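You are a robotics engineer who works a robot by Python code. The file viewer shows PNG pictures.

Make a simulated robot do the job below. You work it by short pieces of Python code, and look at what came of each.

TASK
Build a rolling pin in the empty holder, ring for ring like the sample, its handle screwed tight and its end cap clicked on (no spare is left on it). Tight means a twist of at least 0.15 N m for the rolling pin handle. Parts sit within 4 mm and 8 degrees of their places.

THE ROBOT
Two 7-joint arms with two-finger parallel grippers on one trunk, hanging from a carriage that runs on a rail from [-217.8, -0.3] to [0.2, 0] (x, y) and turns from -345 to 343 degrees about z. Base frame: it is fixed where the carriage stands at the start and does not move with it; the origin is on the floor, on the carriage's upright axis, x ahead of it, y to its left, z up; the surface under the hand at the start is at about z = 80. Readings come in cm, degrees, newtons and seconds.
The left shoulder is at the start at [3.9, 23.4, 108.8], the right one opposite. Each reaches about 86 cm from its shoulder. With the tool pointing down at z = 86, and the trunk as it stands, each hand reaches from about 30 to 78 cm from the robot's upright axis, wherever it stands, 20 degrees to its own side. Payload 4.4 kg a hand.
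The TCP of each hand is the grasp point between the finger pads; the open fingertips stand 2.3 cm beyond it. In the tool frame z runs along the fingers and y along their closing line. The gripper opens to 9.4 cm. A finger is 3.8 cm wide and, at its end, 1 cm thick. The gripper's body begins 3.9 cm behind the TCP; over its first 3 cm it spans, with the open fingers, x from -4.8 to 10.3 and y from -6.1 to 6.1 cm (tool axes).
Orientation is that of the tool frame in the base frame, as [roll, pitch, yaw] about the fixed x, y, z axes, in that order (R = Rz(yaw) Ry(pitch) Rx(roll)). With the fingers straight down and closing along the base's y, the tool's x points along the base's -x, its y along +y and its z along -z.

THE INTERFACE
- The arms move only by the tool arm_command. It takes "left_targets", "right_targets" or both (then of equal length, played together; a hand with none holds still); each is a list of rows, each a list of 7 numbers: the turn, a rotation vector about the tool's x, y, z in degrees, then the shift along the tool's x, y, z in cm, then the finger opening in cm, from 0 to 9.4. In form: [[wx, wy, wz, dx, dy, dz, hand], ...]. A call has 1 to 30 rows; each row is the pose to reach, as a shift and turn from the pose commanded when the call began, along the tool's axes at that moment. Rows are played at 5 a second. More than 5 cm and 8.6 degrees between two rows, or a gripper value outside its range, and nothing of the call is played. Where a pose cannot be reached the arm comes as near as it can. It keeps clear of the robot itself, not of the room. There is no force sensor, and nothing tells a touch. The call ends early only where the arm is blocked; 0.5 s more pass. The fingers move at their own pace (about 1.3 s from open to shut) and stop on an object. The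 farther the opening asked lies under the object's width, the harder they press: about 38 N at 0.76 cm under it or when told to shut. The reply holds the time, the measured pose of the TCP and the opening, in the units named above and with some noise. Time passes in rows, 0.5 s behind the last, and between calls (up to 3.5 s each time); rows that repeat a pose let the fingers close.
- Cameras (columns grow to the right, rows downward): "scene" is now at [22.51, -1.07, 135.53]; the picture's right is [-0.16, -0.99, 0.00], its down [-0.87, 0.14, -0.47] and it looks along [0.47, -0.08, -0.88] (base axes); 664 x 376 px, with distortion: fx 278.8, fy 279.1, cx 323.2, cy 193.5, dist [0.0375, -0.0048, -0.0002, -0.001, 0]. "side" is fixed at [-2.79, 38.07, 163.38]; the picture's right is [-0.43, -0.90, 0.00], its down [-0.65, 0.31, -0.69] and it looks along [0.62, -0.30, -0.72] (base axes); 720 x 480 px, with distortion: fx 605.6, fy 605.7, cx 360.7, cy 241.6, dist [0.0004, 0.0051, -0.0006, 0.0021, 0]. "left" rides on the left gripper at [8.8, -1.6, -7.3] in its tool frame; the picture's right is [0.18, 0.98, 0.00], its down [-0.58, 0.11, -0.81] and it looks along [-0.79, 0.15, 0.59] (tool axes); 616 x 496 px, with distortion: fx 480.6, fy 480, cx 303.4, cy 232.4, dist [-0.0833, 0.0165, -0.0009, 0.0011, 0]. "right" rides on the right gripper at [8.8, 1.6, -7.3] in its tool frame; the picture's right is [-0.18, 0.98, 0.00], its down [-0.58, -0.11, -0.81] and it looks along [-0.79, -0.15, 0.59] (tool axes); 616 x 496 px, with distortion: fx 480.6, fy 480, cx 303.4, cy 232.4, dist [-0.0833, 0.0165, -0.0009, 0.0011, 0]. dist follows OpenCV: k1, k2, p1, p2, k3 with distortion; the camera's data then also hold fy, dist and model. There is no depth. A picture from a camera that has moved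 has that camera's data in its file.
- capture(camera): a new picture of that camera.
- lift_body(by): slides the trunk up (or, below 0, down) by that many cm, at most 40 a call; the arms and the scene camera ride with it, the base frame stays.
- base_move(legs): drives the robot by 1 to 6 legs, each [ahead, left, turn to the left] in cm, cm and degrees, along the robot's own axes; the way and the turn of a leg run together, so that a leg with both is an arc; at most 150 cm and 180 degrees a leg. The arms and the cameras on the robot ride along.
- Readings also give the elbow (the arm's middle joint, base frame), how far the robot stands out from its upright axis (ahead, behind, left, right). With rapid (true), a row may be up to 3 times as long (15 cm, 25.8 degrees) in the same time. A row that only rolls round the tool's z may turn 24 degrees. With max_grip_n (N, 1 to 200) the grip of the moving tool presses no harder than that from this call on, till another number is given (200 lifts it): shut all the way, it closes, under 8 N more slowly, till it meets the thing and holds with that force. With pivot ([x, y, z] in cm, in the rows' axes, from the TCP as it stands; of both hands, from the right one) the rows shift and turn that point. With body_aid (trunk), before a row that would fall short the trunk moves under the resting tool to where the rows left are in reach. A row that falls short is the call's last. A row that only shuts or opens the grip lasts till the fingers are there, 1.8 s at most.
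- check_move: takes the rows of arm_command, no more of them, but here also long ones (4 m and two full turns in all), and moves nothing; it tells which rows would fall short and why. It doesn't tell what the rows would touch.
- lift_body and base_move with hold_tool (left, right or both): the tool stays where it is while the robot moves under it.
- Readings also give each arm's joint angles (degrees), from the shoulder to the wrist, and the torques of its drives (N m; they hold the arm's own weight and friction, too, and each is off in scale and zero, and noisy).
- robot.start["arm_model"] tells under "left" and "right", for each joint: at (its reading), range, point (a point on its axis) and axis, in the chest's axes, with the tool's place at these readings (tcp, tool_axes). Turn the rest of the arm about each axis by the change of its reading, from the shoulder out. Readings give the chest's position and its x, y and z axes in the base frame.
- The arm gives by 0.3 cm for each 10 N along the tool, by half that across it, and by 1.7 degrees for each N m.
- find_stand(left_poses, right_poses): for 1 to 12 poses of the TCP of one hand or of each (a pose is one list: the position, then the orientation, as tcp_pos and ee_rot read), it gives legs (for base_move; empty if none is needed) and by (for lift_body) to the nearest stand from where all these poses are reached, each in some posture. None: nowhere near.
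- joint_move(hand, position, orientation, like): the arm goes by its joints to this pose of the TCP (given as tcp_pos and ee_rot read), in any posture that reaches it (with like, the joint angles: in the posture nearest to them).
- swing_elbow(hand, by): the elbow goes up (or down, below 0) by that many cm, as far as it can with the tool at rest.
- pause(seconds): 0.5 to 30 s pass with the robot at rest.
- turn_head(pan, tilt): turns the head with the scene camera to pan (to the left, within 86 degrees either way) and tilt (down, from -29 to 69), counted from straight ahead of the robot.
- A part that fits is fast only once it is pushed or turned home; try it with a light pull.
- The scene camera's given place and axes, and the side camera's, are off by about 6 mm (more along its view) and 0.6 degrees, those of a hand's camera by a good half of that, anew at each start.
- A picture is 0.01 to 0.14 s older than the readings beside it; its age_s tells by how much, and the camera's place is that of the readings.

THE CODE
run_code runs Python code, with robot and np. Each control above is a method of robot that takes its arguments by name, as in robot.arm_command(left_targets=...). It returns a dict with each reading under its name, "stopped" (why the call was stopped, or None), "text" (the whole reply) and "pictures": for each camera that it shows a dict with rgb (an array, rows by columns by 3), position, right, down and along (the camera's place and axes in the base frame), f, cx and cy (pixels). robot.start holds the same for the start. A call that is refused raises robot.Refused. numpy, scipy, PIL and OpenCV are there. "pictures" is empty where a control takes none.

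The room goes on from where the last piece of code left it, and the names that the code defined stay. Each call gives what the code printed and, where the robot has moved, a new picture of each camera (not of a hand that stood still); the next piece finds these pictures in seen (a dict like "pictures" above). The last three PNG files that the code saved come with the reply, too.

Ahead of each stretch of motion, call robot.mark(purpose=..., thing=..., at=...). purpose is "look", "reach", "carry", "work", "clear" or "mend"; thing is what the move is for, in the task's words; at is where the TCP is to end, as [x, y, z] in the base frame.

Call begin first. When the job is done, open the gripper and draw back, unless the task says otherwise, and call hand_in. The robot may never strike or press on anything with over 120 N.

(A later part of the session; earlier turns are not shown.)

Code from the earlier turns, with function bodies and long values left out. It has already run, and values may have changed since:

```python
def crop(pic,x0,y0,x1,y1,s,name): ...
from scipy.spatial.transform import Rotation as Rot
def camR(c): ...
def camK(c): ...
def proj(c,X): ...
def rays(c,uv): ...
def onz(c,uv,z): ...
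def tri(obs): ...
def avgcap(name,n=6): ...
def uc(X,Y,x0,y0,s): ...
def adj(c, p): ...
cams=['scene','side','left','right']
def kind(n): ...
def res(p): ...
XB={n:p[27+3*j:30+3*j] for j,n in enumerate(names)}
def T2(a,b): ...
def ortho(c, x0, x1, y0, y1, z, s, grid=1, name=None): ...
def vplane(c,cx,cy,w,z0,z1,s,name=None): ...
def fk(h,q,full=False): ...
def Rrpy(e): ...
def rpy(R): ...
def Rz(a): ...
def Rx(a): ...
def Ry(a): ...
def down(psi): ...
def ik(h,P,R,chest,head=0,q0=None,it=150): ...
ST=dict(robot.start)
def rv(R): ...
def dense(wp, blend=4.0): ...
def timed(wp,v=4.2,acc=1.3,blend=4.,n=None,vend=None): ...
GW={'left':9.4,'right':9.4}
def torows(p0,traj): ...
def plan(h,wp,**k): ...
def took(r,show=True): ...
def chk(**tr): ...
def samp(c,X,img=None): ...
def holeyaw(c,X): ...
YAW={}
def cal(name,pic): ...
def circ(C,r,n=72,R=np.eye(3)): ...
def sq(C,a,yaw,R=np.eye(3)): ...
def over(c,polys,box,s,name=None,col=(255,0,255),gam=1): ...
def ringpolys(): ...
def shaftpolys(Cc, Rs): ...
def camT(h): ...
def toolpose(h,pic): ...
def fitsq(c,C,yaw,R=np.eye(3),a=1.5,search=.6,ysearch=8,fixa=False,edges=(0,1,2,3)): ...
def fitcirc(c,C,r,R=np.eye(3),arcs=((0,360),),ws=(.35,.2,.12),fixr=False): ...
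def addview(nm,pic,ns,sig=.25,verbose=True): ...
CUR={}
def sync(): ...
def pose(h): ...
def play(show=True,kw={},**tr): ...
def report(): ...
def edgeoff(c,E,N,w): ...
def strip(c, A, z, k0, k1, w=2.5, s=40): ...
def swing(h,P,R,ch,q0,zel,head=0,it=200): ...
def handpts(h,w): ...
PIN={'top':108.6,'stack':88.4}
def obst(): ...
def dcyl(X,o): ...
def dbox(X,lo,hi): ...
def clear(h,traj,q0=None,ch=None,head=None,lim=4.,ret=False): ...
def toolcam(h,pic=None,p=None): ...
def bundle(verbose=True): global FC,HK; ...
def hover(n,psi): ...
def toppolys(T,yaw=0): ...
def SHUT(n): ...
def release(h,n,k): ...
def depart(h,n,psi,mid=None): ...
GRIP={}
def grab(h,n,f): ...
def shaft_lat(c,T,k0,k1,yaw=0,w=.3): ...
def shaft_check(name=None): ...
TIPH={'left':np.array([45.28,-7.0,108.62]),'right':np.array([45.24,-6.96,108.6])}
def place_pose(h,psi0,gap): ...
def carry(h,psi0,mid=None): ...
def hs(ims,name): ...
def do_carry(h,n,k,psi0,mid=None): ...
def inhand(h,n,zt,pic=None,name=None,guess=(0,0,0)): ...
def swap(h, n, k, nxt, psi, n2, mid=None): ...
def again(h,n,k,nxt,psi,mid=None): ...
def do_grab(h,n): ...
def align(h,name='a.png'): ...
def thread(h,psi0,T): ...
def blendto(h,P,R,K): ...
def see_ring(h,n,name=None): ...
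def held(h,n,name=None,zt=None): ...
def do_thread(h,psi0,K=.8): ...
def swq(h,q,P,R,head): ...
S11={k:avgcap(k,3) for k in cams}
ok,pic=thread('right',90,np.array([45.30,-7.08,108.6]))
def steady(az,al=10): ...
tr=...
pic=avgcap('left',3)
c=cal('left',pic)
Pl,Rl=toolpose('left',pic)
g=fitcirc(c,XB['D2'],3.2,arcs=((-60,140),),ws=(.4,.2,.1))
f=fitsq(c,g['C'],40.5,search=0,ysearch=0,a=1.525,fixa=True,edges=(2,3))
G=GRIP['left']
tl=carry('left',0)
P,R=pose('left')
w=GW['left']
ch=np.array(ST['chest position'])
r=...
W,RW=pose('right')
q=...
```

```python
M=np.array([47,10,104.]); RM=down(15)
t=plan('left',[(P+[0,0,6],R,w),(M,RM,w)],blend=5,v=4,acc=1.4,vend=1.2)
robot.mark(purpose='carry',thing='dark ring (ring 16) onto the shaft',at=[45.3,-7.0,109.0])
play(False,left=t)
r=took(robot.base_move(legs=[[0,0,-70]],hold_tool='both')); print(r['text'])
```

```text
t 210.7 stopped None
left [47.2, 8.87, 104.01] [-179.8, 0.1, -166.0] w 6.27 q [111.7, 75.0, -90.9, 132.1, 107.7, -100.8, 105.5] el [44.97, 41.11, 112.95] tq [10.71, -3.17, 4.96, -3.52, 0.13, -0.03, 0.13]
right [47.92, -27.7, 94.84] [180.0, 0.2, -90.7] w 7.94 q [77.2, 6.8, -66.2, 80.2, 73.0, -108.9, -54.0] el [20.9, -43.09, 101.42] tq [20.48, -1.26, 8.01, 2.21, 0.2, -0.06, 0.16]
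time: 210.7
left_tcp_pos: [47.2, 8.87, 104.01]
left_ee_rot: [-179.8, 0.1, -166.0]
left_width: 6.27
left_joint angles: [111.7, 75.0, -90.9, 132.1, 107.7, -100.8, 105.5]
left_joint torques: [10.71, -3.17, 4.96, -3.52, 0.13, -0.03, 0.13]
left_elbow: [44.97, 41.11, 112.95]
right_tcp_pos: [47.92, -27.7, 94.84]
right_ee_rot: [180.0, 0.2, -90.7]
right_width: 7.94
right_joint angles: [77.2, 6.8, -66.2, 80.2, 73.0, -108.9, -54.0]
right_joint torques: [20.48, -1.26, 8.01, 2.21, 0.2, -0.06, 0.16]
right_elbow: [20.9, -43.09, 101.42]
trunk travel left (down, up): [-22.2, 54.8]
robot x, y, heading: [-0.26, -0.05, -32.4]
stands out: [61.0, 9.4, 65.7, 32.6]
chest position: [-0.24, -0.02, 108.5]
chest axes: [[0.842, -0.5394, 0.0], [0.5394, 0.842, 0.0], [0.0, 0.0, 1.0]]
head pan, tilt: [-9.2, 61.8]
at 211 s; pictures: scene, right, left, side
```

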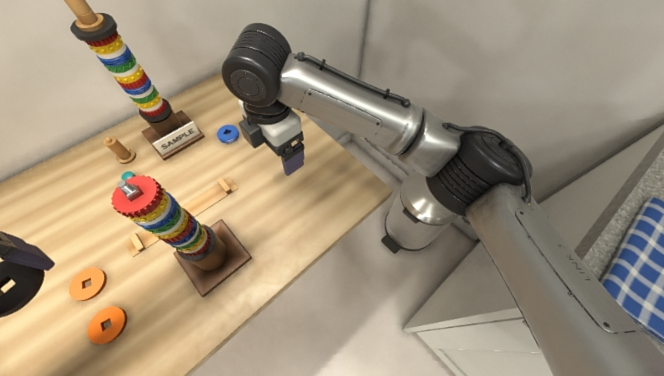

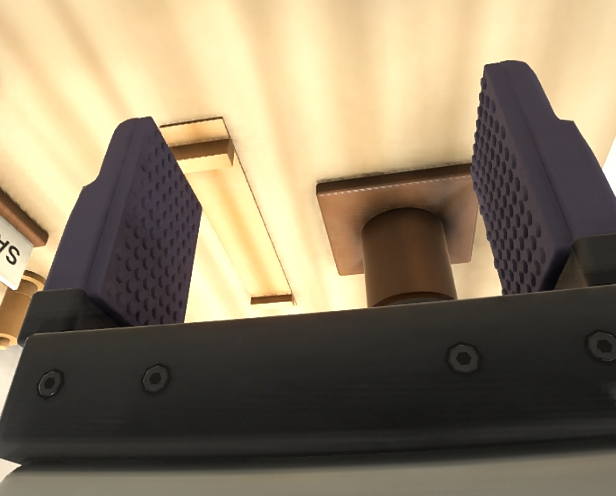

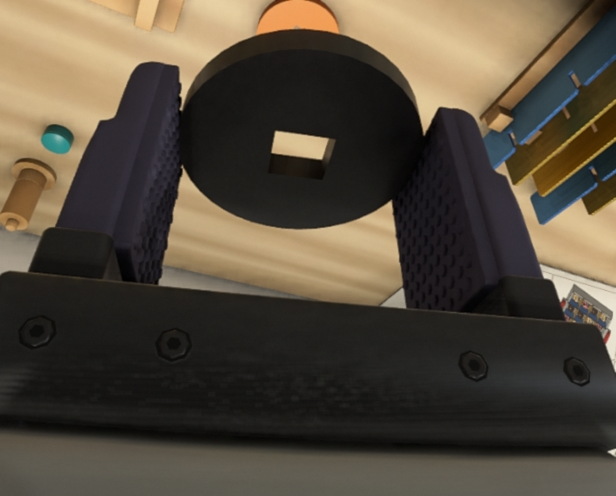

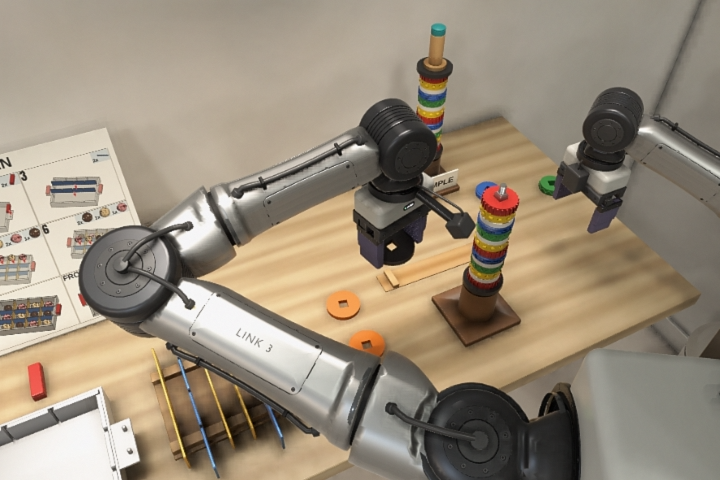

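```python
report(); sync()
S12={k:avgcap(k,4) for k in cams}
for nm,n in [('scene','O1'),('scene','O2'),('scene','B2'),('side','O1'),('side','G3')]:
    f=fitsq(cal(nm,S12[nm]),XB[n],YAW[n],a=1.52); print(nm,n,f['C']-XB[n],f['yaw'],f['rms'])
CAP=np.array([73.43,-2.57,81.2]); HB=np.array([79.64,-4.54,80.6])
def hpolys(HB,CAP): return [circ(HB,2.0),circ(HB-[0,0,.6],2.0),circ(HB,1.2),circ(HB+[0,0,5.4],1.2),circ(HB+[0,0,6.05],.4),circ(CAP,1.25),circ(np.r_[CAP[:2],80],1.25)]
g=fitcirc(cal('right',S11['right']),CAP,1.25,ws=(.4,.2,.1)); print('cap R',g['C'],g['r'])
g2=fitcirc(cal('left',S12['left']),CAP,1.25,ws=(.4,.2,.1)); print('cap L',g2['C'],g2['r'])
print(tri([(cal('right',S11['right']),g['uv']),(cal('left',S12['left']),g2['uv'])]))
pol=hpolys(HB,CAP)
hs([over(cal('left',S12['left']),pol,(0,110,90,245),6),over(cal('right',S11['right']),pol,(235,240,355,330),6)],'a.png')
H=XB['H']
pol=[sq(np.r_[H[:2],80.8],10.8,0),circ(H,3.0),circ(np.r_[H[:2],80.8],3.0)]
over(cal('right',S12['right']),pol,(300,150,490,320),4,'b.png')
T=TIPH['left']; pol=[circ(T,.4),circ(T-[0,0,2.2],2.4),sq(T-[0,0,2.2],1.52,0)]
hs([over(cal('scene',S12['scene']),pol,(100,160,180,230),8),over(cal('side',S12['side']),pol,(470,170,530,230),9)],'c.png')
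```

```text
left at [ 47.27   9.15 104.06] [-179.94    0.08 -165.85] off [ 0.27 -0.85  0.06] [-0.04 -0.1  -0.85]
right at [ 47.84 -27.5   94.91] [-180.      0.05  -90.61] off [-0.16 -0.5  -0.09] [ 0.05 -0.   -0.61]
scene O1 [-0.09 -0.14  0.  ] -16.273774703585524 0.028945322794567387
scene O2 [-0.02 -0.1   0.  ] -7.62103174007258 0.017488127814643727
scene B2 [-0.09 -0.15  0.  ] 33.2142719706141 0.0448491206472762
side O1 [-0.01 -0.03  0.  ] -14.181588227815775 0.025544995312611955
side G3 [0.04 0.08 0.  ] -20.45737100802201 0.07654737353167544
cap R [73.47 -2.76 81.2 ] 1.2120457358062413
cap L [73.82 -2.45 81.2 ] 1.233520582479674
(array([73.64, -2.47, 81.15]), [array([-0.9,  1.4]), array([-0. , -1.8])])
at 211 s; pictures: a.png, b.png, c.png
```

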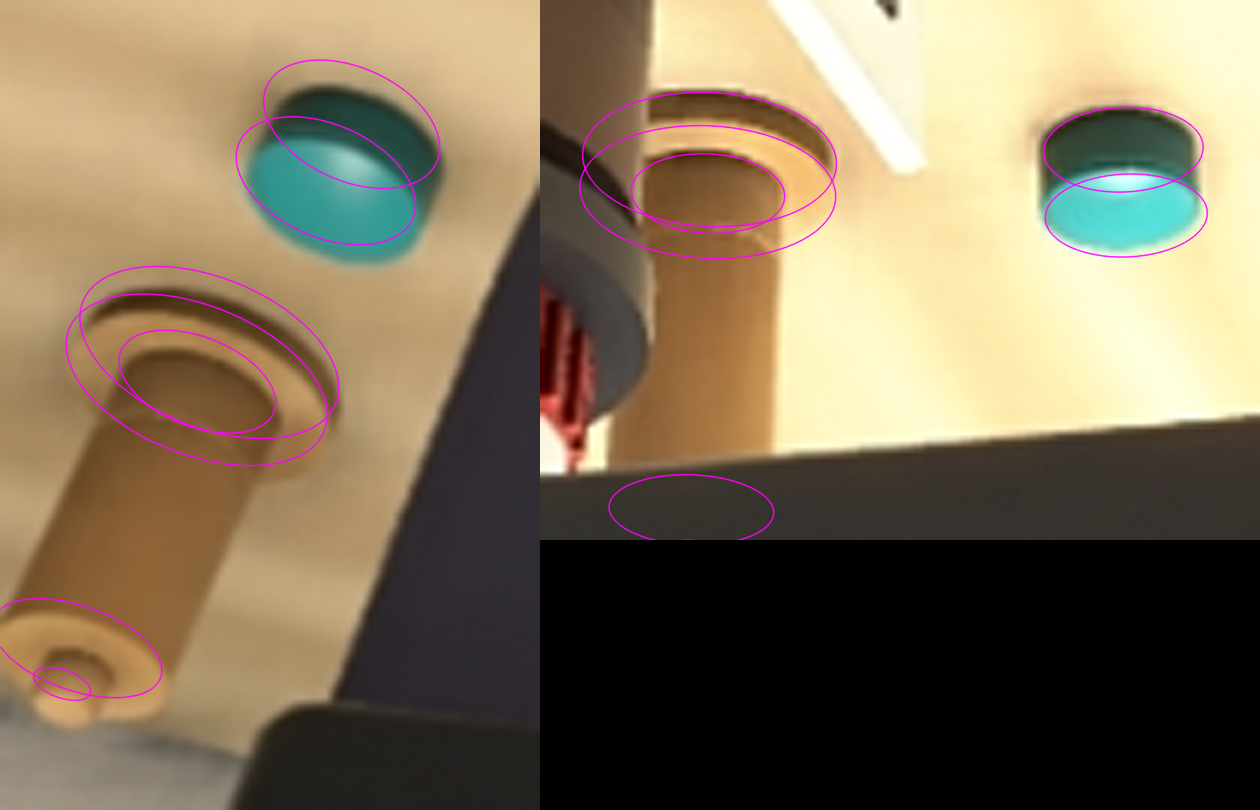

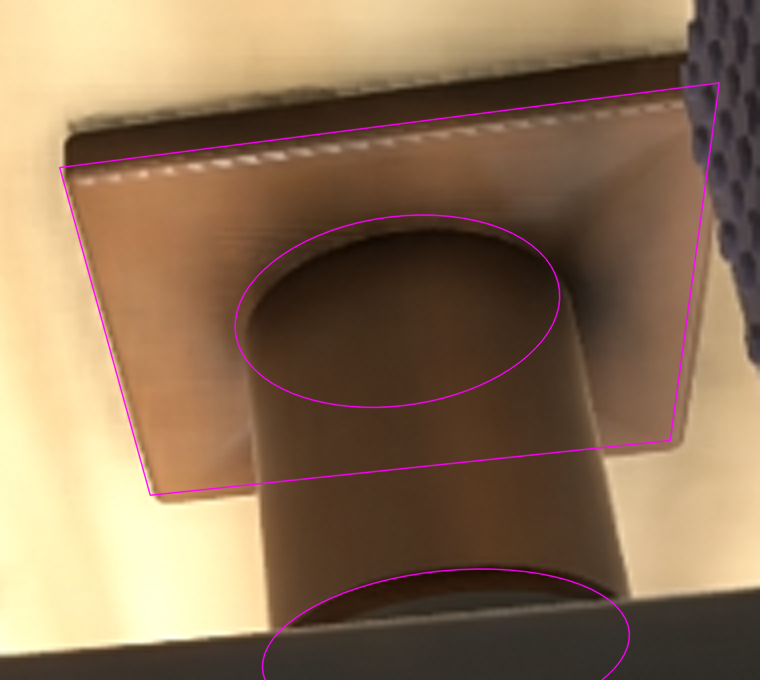

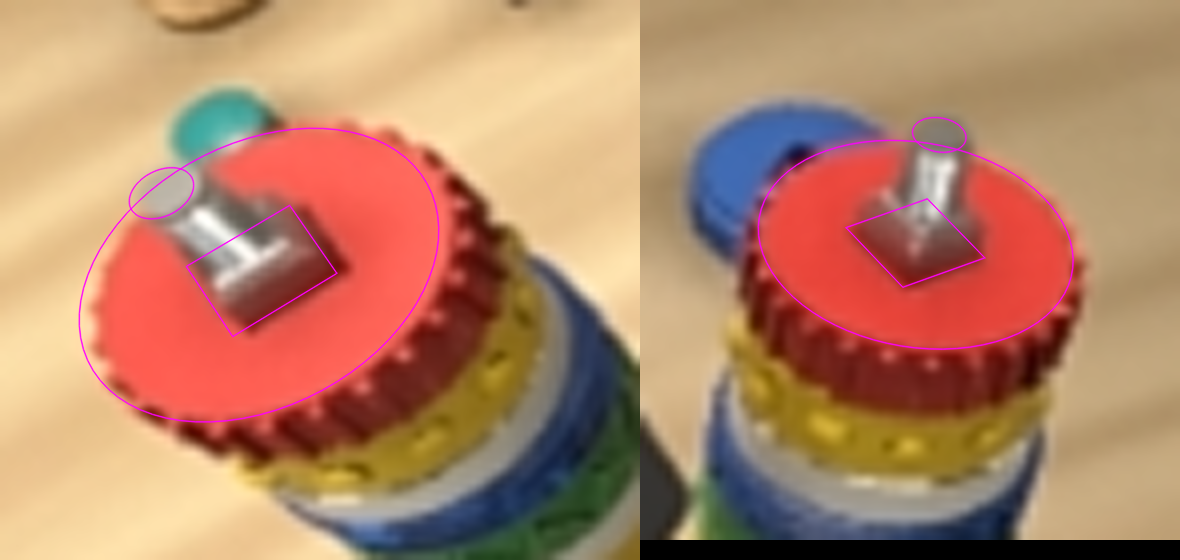

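```python
Pt,Rt=place_pose('left',0,.55)
t=plan('left',[(np.array([46,2.5,113.2]),down(6),w),(Pt+[0,0,1.6],Rt,w),(Pt,Rt,w)],blend=[5,1.6],v=4,acc=1.3,vend=.7)
clear('left',t); r=chk(left=t); assert 'every row' in r['text']
r=play(left=t)
```

```text
left 10 rows; near: {('fing', 'shaft'): (2.0, 9), ('fing', 'stack'): (2.9, 9)} | ik err 0.0 margin 10 end q [ 115.   45.  -87.  115.  115. -101.  105.] el [ 50.62  24.47 120.55]
every row is in reach
t 213.1 stopped None
left [45.16, -6.83, 111.64] [-179.8, 0.2, -179.7] w 6.27 q [114.1, 45.9, -86.4, 115.8, 114.5, -100.9, 105.8] el [50.74, 24.44, 120.07] tq [16.91, -1.73, 5.92, -3.7, 0.01, 0.04, 0.11]
right [47.92, -27.69, 94.84] [180.0, 0.2, -90.7] w 7.94 q [77.2, 6.8, -66.3, 80.2, 72.9, -108.9, -54.0] el [21.0, -42.94, 101.47] tq [20.32, -0.46, 8.06, 1.84, 0.17, -0.03, 0.1]
at 213 s; pictures: scene, left, side
```

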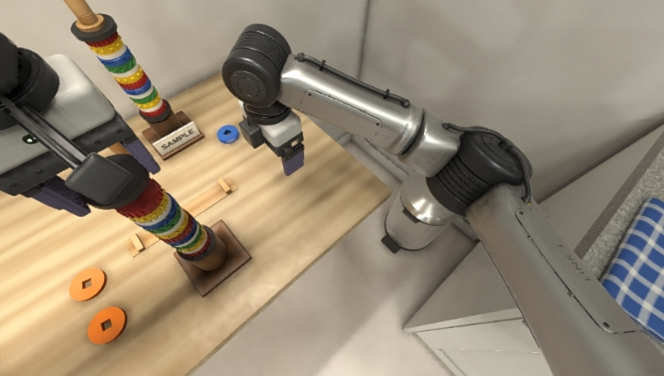

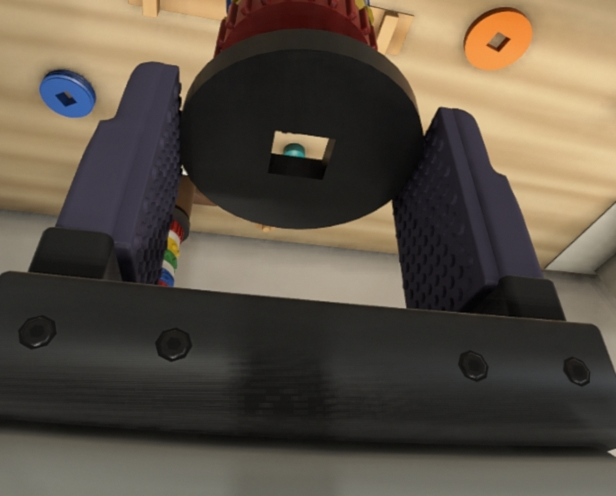

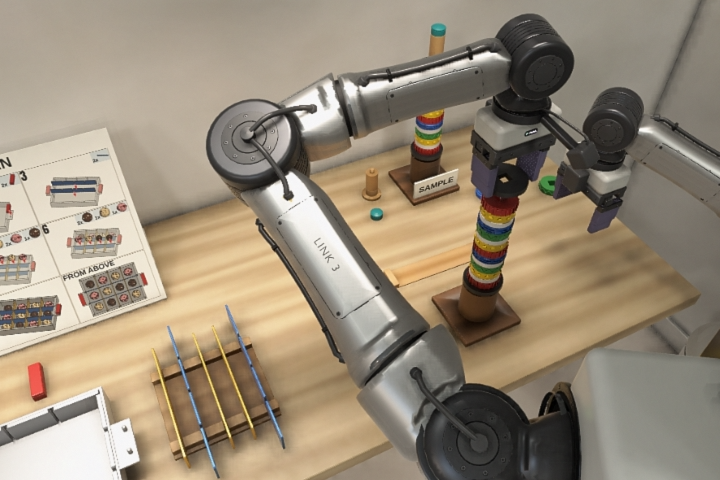

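```python
report(); sync()
S13={k:avgcap(k,4) for k in ['left','scene','side']}
P,R=pose('left'); Cw=P+R@GRIP['left']['C']; T=TIPH['left']; print(Cw,T)
pol=[circ(T,.4),circ(T-[0,0,2.2],2.4),circ(T-[0,0,3.6],2.4),sq(Cw,1.52,0,R),circ(Cw,3.2,R=R)]
over(cal('left',S13['left']),pol,(190,0,420,200),5,'a.png',gam=.7)
hs([over(cal('scene',S13['scene']),pol,(70,135,180,230),7,gam=.7),over(cal('side',S13['side']),pol,(470,150,540,230),9,gam=.7)],'b.png')
```

```text
left at [ 45.33  -6.83 111.64] [-179.88    0.   -179.71] off [-0.03  0.14  0.01] [-0.12 -0.   -0.  ]
right at [ 47.85 -27.49  94.92] [-179.99    0.05  -90.61] off [0.   0.01 0.01] [ 0.   -0.01  0.  ]
[ 45.24  -6.85 109.98] [ 45.27  -6.98 108.62]
at 213 s; pictures: a.png, b.png
```

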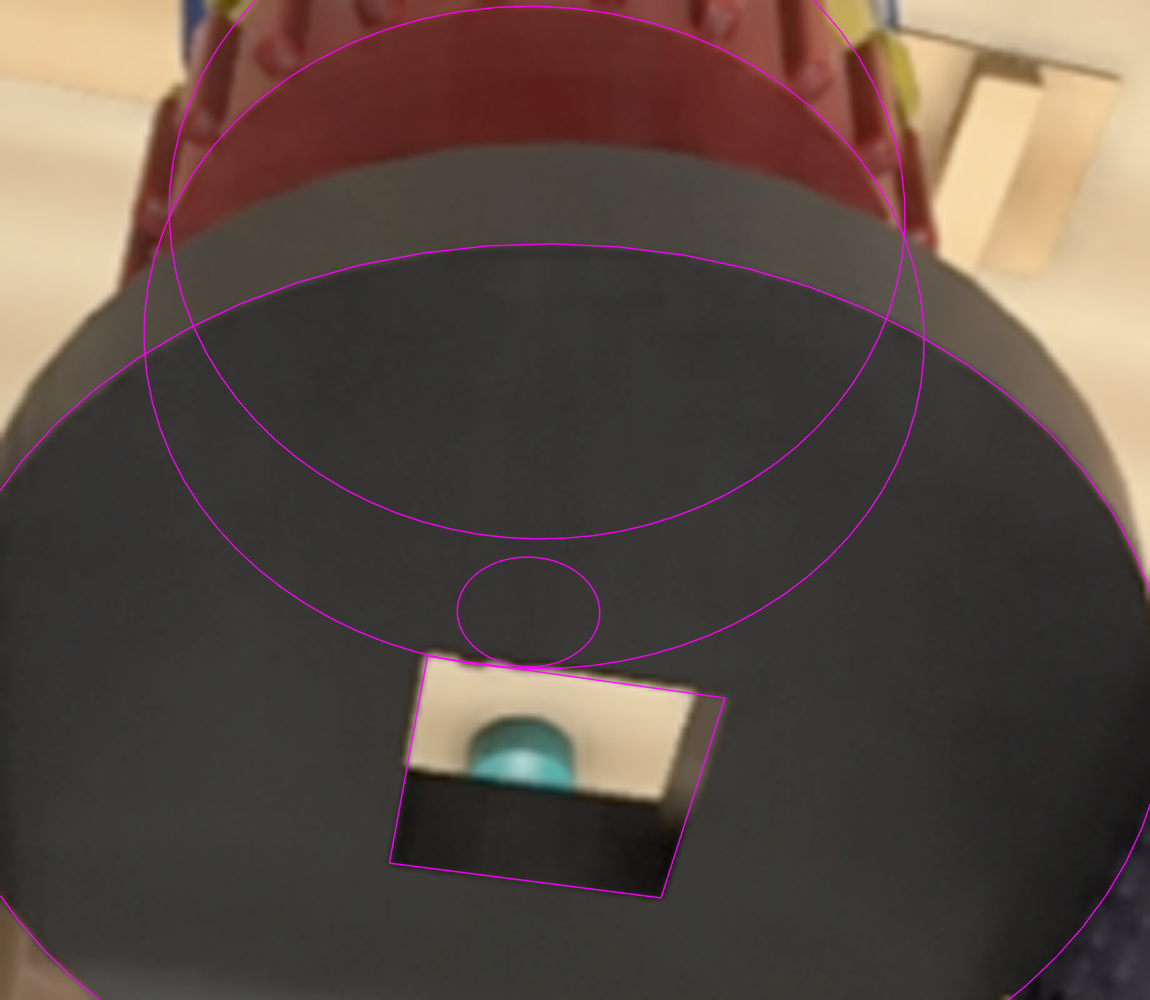

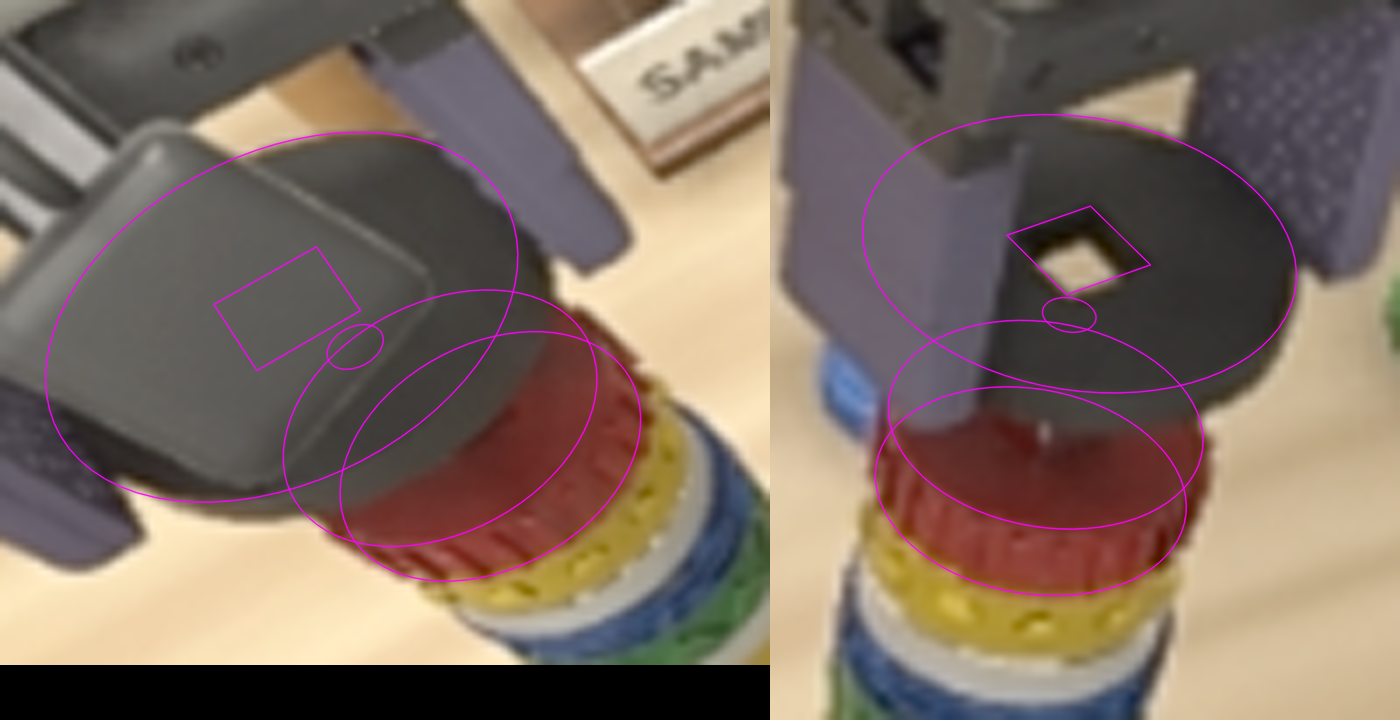

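```python
PIN['stack']=106.35
ok,pic=thread('left',0,np.array([45.29,-6.98,108.62])); print(ok)
over(cal('left',pic),[],(170,0,440,260),4,'a.png',gam=.6)
crop(avgcap('side',3),470,165,540,235,10,'b.png')
```

```text
threaded: at [ 45.33  -7.   108.86] off [-0.06 -0.03 -0.1 ] slip [-0.  0.  0.] -0.007 w 6.27 tq [17.43, -0.86, 5.53, -4.04, 0.05, 0.23, 0.17]
True
at 215 s; pictures: scene, left, side, a.png, b.png
```

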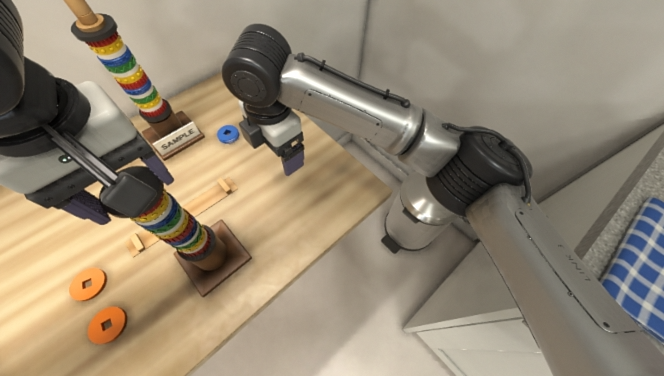

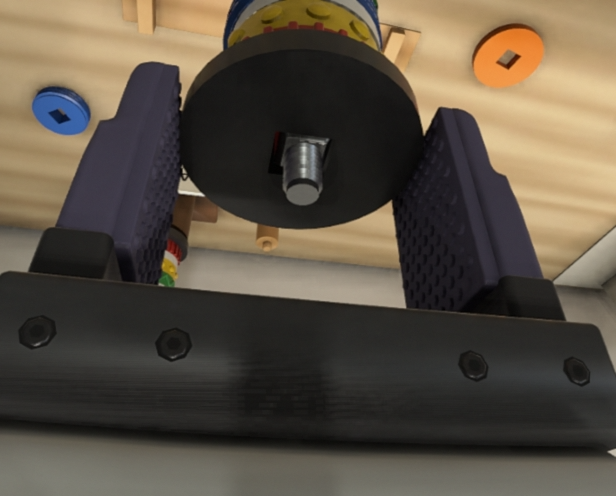

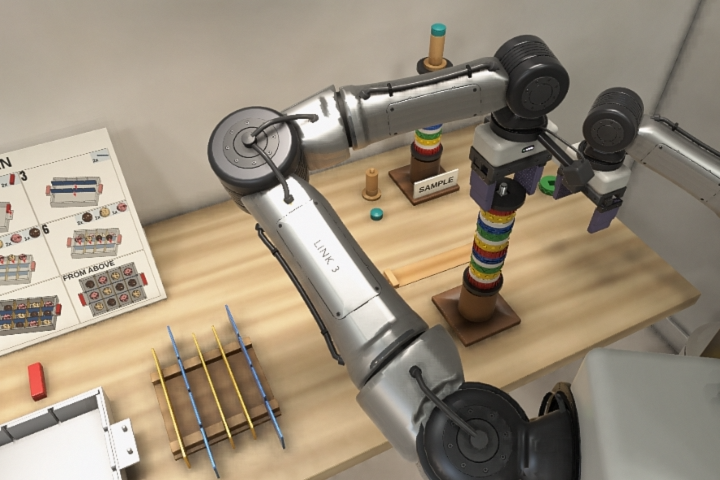

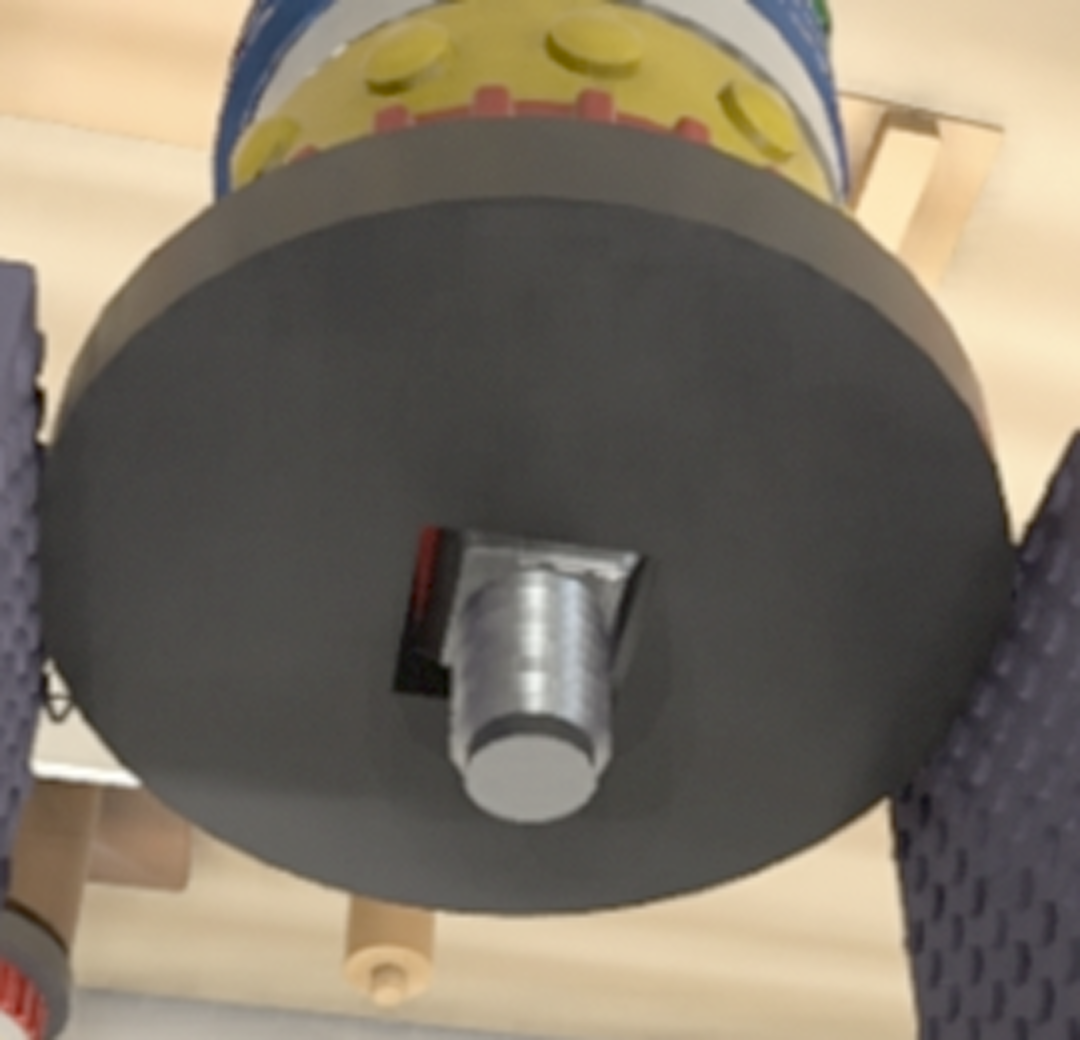

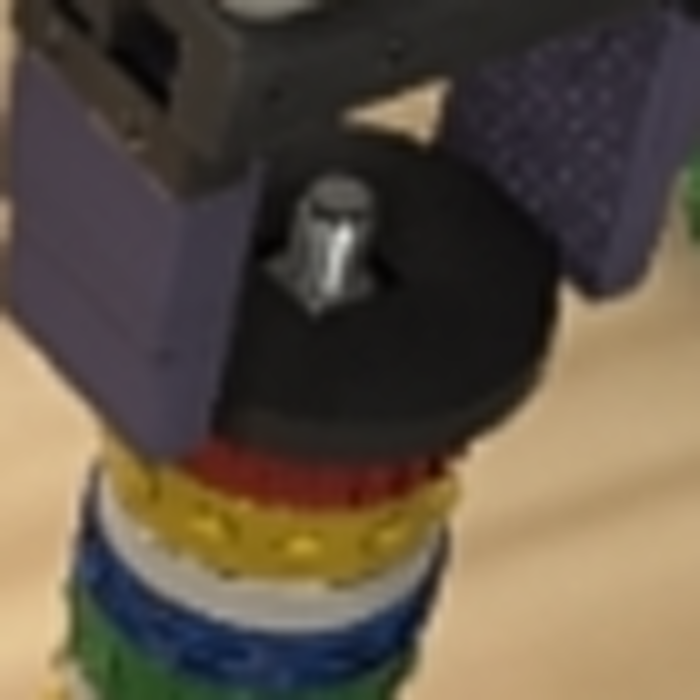

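```python
HB=np.array([79.8,-4.5,80.6]); PIN['stack']=107.2
def obst():
    H=XB['H']
    o={'shaft':(H[0],H[1],1.3,PIN['top']),'stack':(H[0],H[1],3.2,PIN['stack']),'sample':(78.0,-15.7,3.2,107.5),'sampletop':(78,-15.7,1.3,114.6)}
    if PIN.get('handle',1): o['handle']=(HB[0],HB[1],1.2,86.8)
    return o
P,R=pose('left'); GW['left']=7.6
Rh=down(-90); Ph=np.r_[HB[:2],90.3]+5*Rh[:,0]
tl=plan('left',[(np.r_[P[:2],112.3],R,7.6),(np.array([58,-2,111.5]),down(-35),6.5),(np.array([73,3,99.]),down(-75),5),(Ph,Rh,4.6)],blend=[2.5,7,8],v=4.4,acc=1.5,vend=1.0)
GW['left']=5.72
tt=tl+timed([tl[-1],(np.r_[HB[:2],83.7],Rh,4.6)])
clear('left',tt); r=chk(left=tt)
Pr,Rr=pose('right')
for az,al in [(90,10),(75,12),(60,12)]:
    Rw=steady(az,al); G0=np.array([45.24,-6.98,98.])-.8*Rw[:,2]; W=G0-8*Rz(az)@[1,0,0]
    Rm=Rr@Rot.from_rotvec(np.radians(rv(Rr.T@Rw))*.6).as_matrix()
    tr=plan('right',[(np.r_[(G0-14*Rz(az)@[1,0,0])[:2],98.],Rm,8),(W,Rw,8)],blend=8,v=4.2)
    t2=tr+timed([tr[-1],(G0,Rw,8)])
    print(az); clear('right',t2,lim=6); r=chk(right=t2)
```

```text
left 21 rows; near: {('fing', 'shaft'): (1.5, 2), ('fing', 'stack'): (0.7, 0), ('fing', 'handle'): (1.1, 18), ('fing', 'table'): (1.4, 20), ('body', 'sample'): (3.2, 20), ('body', 'handle'): (0.8, 20), ('wrist', 'sample'): (1.9, 20), ('wrist', 'sampletop'): (3.8, 20), ('fore', 'sample'): (3.3, 20)} | ik err 0.0 margin 8 end q [ 83.  31. -90.  37.  89. -83. -51.] el [ 52.85  13.53 104.15]
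every row is in reach
90
right 19 rows; near: {('fing', 'shaft'): (2.7, 18), ('fing', 'stack'): (0.8, 18), ('body', 'shaft'): (2.5, 18), ('body', 'stack'): (0.6, 18), ('cam', 'shaft'): (5.9, 18), ('cam', 'stack'): (4.0, 18), ('elbow', 'table'): (5.9, 18)} | ik err 0.0 margin 6 end q [ 47.  -6. -41.  87. 101. -79. -52.] el [ 18.03 -32.26  84.96]
every row is in reach
75
right 19 rows; near: {('fing', 'shaft'): (2.7, 18), ('fing', 'stack'): (0.8, 18), ('body', 'shaft'): (2.3, 18), ('body', 'stack'): (0.4, 18), ('cam', 'stack'): (4.2, 18)} | ik err 0.0 margin 6 end q [ 44.  -3. -43.  98.  87. -68. -39.] el [ 15.92 -33.29  83.15]
every row is in reach
60
right 19 rows; near: {('fing', 'shaft'): (2.7, 18), ('fing', 'stack'): (0.8, 18), ('body', 'shaft'): (2.3, 18), ('body', 'stack'): (0.4, 18), ('cam', 'stack'): (4.1, 18)} | ik err 0.0 margin 6 end q [ 40.  -1. -44. 107.  69. -61. -24.] el [ 14.05 -33.18  81.37]
every row is in reach
at 215 s; pictures: scene, side
```

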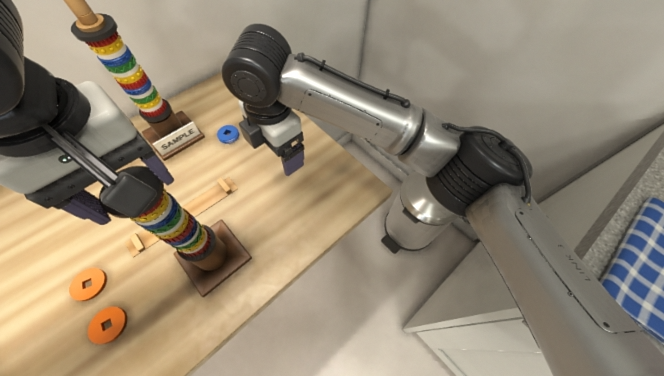

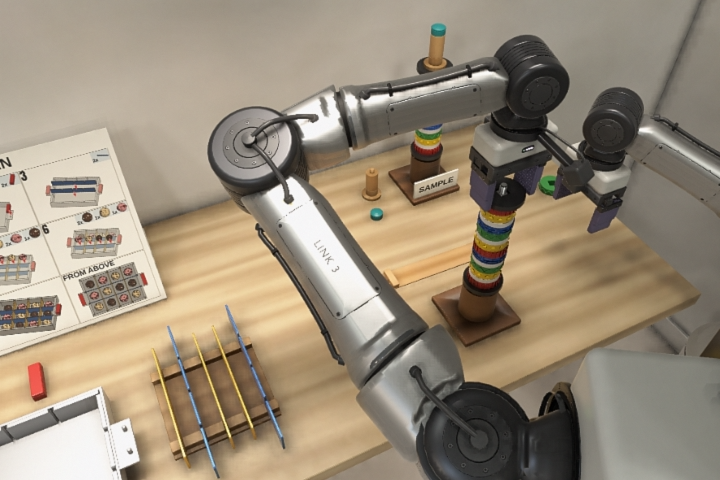

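```python
AZ=80; Rw=steady(AZ,10); G0=np.array([45.24,-6.98,98.])-.8*Rw[:,2]; W=G0-7*Rz(AZ)@[1,0,0]
Rm=Rr@Rot.from_rotvec(np.radians(rv(Rr.T@Rw))*.6).as_matrix()
tr=plan('right',[(np.r_[(G0-14*Rz(AZ)@[1,0,0])[:2],98.],Rm,7.5),(W,Rw,7.5)],blend=8,v=4.2)
clear('right',tr,lim=6)
P,R=pose('left'); robot.mark(purpose='clear',thing='ring 16, seated on the stack',at=P.tolist())
play(False,left=[(P,R,7.6)])
r=chk(left=tl,right=tr); assert 'every row' in r['text']
robot.mark(purpose='reach',thing='rolling pin handle; right hand level, to steady the pin',at=[HB[0],HB[1],83.7])
r=play(left=tl,right=tr)
```

```text
right 14 rows; near: {('fing', 'shaft'): (5.1, 13), ('fing', 'stack'): (3.2, 13)} | ik err 0.0 margin 6 end q [ 44.   2. -37.  96.  99. -76. -47.] el [ 14.32 -36.51  83.27]
every row is in reach
t 219.4 stopped None
left [79.75, 0.32, 90.34] [-179.9, -0.5, 89.9] w 4.62 q [88.8, 40.3, -91.9, 49.5, 90.8, -87.8, -48.3] el [53.5, 19.65, 108.0] tq [24.94, 1.55, 4.77, -0.9, -0.03, 0.12, 0.23]
right [43.88, -14.66, 98.16] [179.8, 80.0, -100.4] w 7.54 q [47.9, 6.8, -43.7, 95.6, 104.6, -69.0, -48.6] el [14.04, -39.63, 85.34] tq [17.27, -3.26, 5.66, 4.52, 1.25, 0.49, 0.11]
at 219 s; pictures: scene, right, left, side
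```

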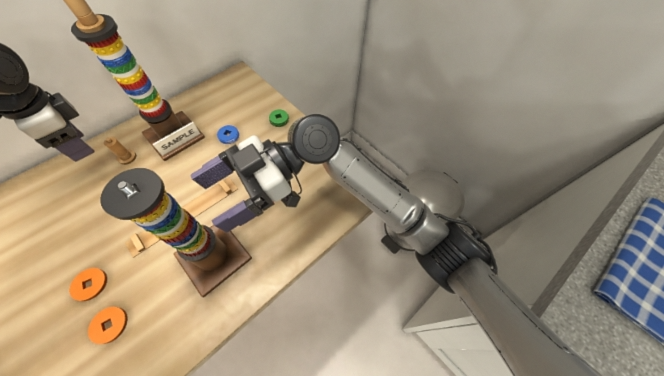

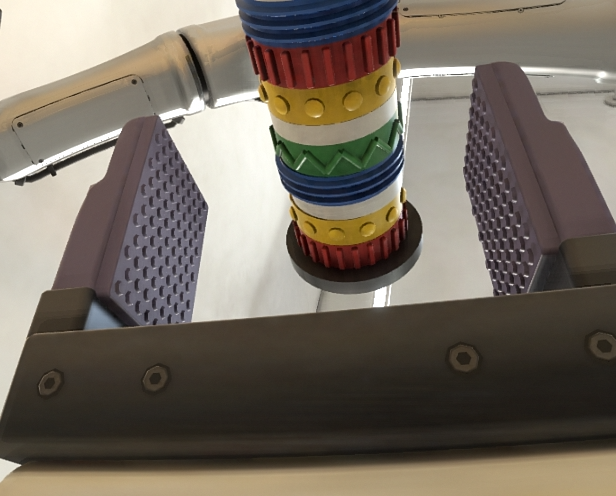

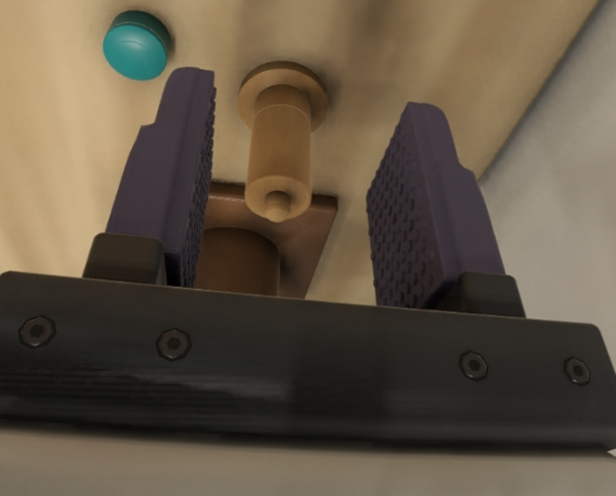

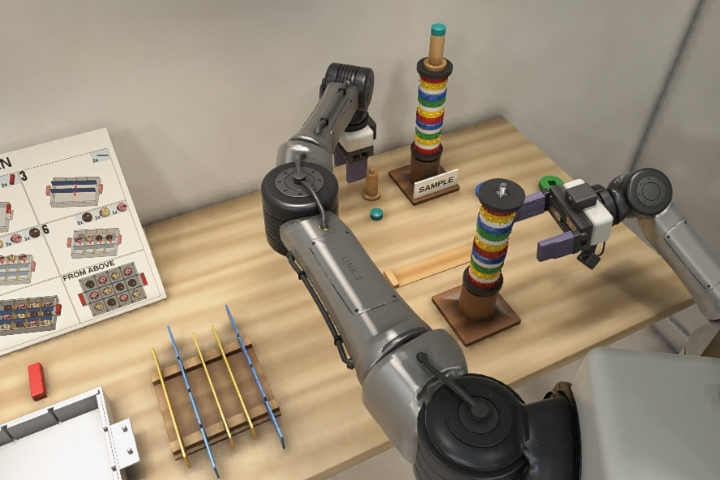

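```python
report()
S14={k:avgcap(k,5) for k in cams}
for h in ['left','right']: blendto(h,*toolpose(h,S14[h]),.6)
Z=np.array([0,0,1.]); cs=cal('side',S14['side']); cc=cal('scene',S14['scene']); cr=cal('right',S14['right'])
hs([strip(cs,np.array([78.05,-15.7,0]),Z,84,116,4,30)[0],strip(cs,np.array([45.24,-6.98,0]),Z,82,114,4,30)[0],strip(cc,np.array([45.24,-6.98,0]),Z,80,112,4,30)[0],strip(cr,np.array([45.24,-6.98,0]),Z,90,114,4,30)[0]],'a.png')
c=cal('left',S14['left'])
g=fitcirc(c,HB,2.0,arcs=((10,170),),ws=(.4,.15,.08)); print('flange top',g['C'],g['r'],g['rms'])
for z in [85.8,86.0,86.2]:
    g2=fitcirc(c,np.r_[g['C'][:2],z],1.2,arcs=((-40,220),),ws=(.25,.12,.08)); print('top',g2['C'],g2['r'],g2['rms'])
gc=fitcirc(c,CAP,1.22,ws=(.5,.2,.1)); print('cap',gc['C'],gc['r'],gc['rms'])
HB=g['C'].copy()
a=over(c,hpolys(HB,gc['C']),(90,0,340,235),4,gam=.7); b=over(c,[],(230,150,330,235),6,gam=.8); hs([a,b],'b.png')
T=TIPH['left']
def lat(c,A,z0,z1,r,w=.4):
    n=np.cross(np.r_[A[:2],0]-c['position'],Z); n/=np.linalg.norm(n); ks=np.linspace(z0,z1,12); o=[]
    d=np.linalg.norm((A-c['position'])[:2]); r2=r/np.sqrt(1-(r/d)**2)
    for sg in (1,-1):
        E=np.r_[A[:2],0]+ks[:,None]*Z+sg*r2*n; dd,m=edgeoff(c,E,np.tile(n,(12,1)),w); o.append(np.median(dd))
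    return n,round(np.mean(o),3),np.round(o,2)
print(lat(cr,T,95.2,96.2,2.53),lat(cr,T,101.6,102.6,2.53),lat(cr,T,106.5,107.1,3.2))
```

```text
left at [79.97  0.3  90.32] [-179.88   -0.49   89.98] off [ 0.17 -0.2   0.02] [ 0.49  0.12 -0.02]
right at [ 43.94 -14.62  98.2 ] [ 179.49   79.96 -100.7 ] off [0.06 0.03 0.06] [-0.03  0.1  -0.2 ]
flange top [79.97 -4.48 80.6 ] 2.0098444840495784 0.013406682449692299
top [79.99 -4.67 85.8 ] 1.2803735492194992 0.02128547447974046
top [79.96 -4.44 86.  ] 1.259105025722515 0.02086709201857386
top [79.94 -4.21 86.2 ] 1.2378405819033782 0.01860320064754822
cap [73.81 -2.42 81.2 ] 1.2325832049786043 0.014855286766955264
(array([ 0.97, -0.25,  0.  ]), np.float64(-0.128), array([-0.05, -0.21])) (array([ 0.97, -0.25,  0.  ]), np.float64(0.098), array([0.08, 0.12])) (array([ 0.97, -0.25,  0.  ]), np.float64(-0.024), array([-0.03, -0.02]))
at 219 s; pictures: a.png, b.png
```

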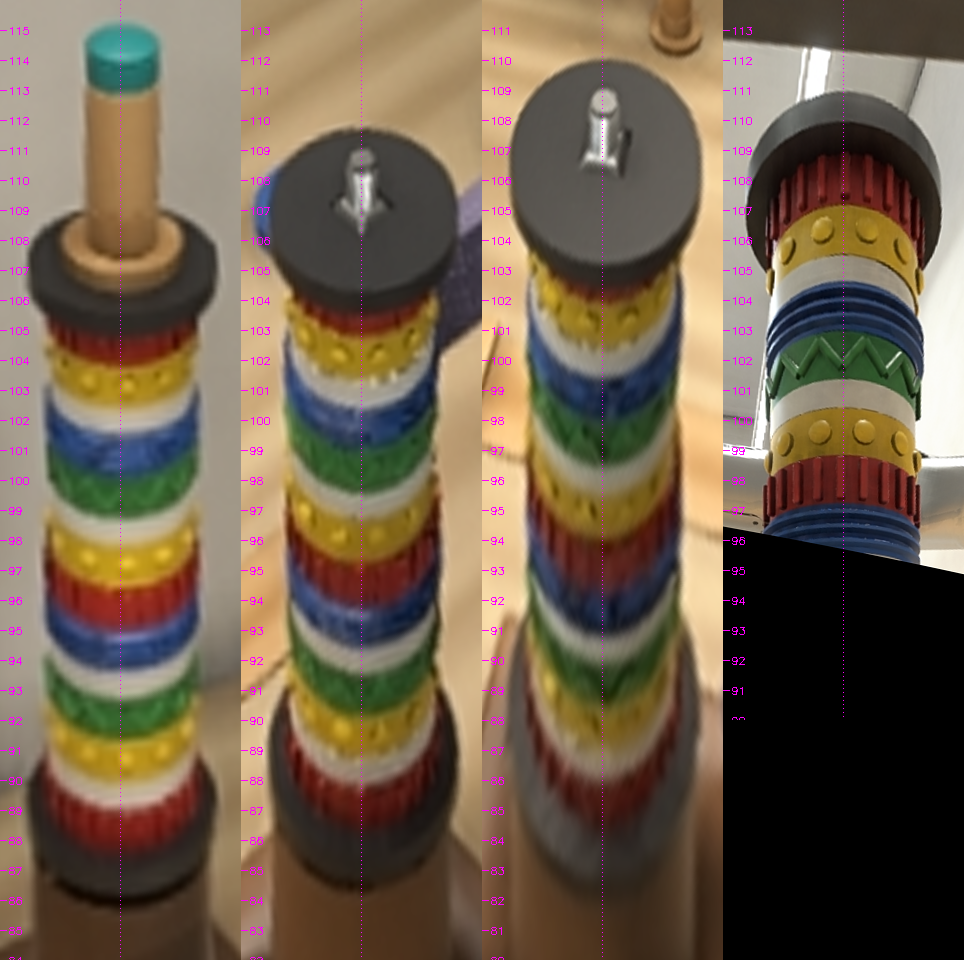

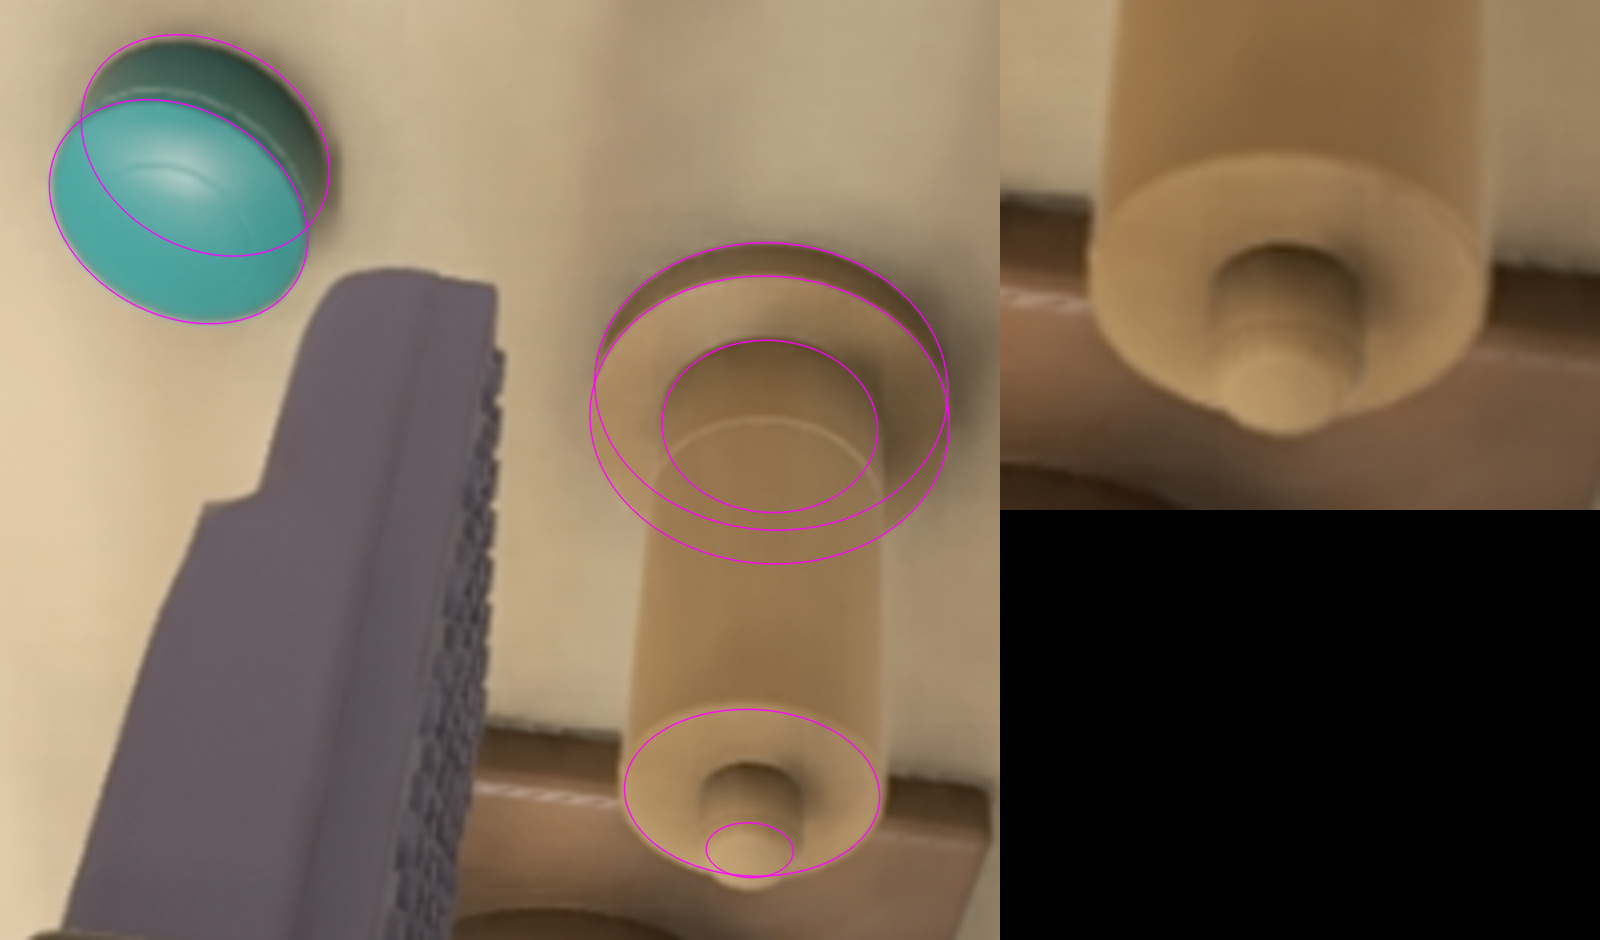

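```python
Pg=np.r_[79.97,-4.46,83.8]; Rg=down(-90)
tl=plan('left',[(Pg+[0,.3,2.6],Rg,4.4),(Pg,Rg,4.4)],acc=1.0,vend=.5,blend=2.)
G1=np.array([45.22,-6.97,98.])-.8*Rw[:,2]
tr=plan('right',[(G1,Rw,7.0)],acc=.8,vend=.5)
N=max(len(tl),len(tr)); tl=tl+[tl[-1]]*(N-len(tl)+1); tr=tr+[tr[-1]]*(N-len(tr)+1)
tl+=[(Pg,Rg,1.95)]; tr+=[(G1,Rw,4.5)]
clear('left',tl); clear('right',tr)
robot.mark(purpose='reach',thing='rolling pin handle; right hand grips the ring stack to steady it',at=Pg.tolist())
r=play(left=tl,right=tr)
```

```text
left 9 rows; near: {('fing', 'handle'): (-0.0, 8), ('fing', 'table'): (1.5, 6), ('body', 'sample'): (3.2, 6), ('body', 'handle'): (0.9, 6), ('wrist', 'sample'): (2.0, 5), ('wrist', 'sampletop'): (3.9, 5), ('fore', 'sample'): (3.4, 5)} | ik err 0.0 margin 28 end q [ 83.  31. -92.  37.  91. -82. -51.] el [ 52.99  13.47 104.52]
right 9 rows; near: {('fing', 'shaft'): (0.9, 8), ('fing', 'stack'): (-1.0, 8), ('body', 'shaft'): (2.5, 6), ('body', 'stack'): (0.6, 6)} | ik err 0.0 margin 24 end q [ 48.   1. -48.  95.  99. -64. -46.] el [ 16.54 -36.01  85.23]
t 222.5 stopped None
left [79.8, -4.73, 83.67] [-180.0, -0.2, 90.0] w 2.41 q [82.6, 31.0, -90.5, 37.9, 89.4, -82.5, -50.3] el [53.12, 13.54, 104.28] tq [26.94, 1.99, 3.24, -0.91, -0.02, -0.07, 0.09]
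right [45.18, -7.85, 98.27] [-179.9, 80.1, -99.9] w 5.04 q [48.3, 0.0, -48.1, 94.0, 98.9, -64.4, -45.9] el [16.47, -35.76, 85.13] tq [16.03, -6.2, 5.43, 4.42, 1.0, 0.57, 0.14]
at 223 s; pictures: scene, right, left, side
```

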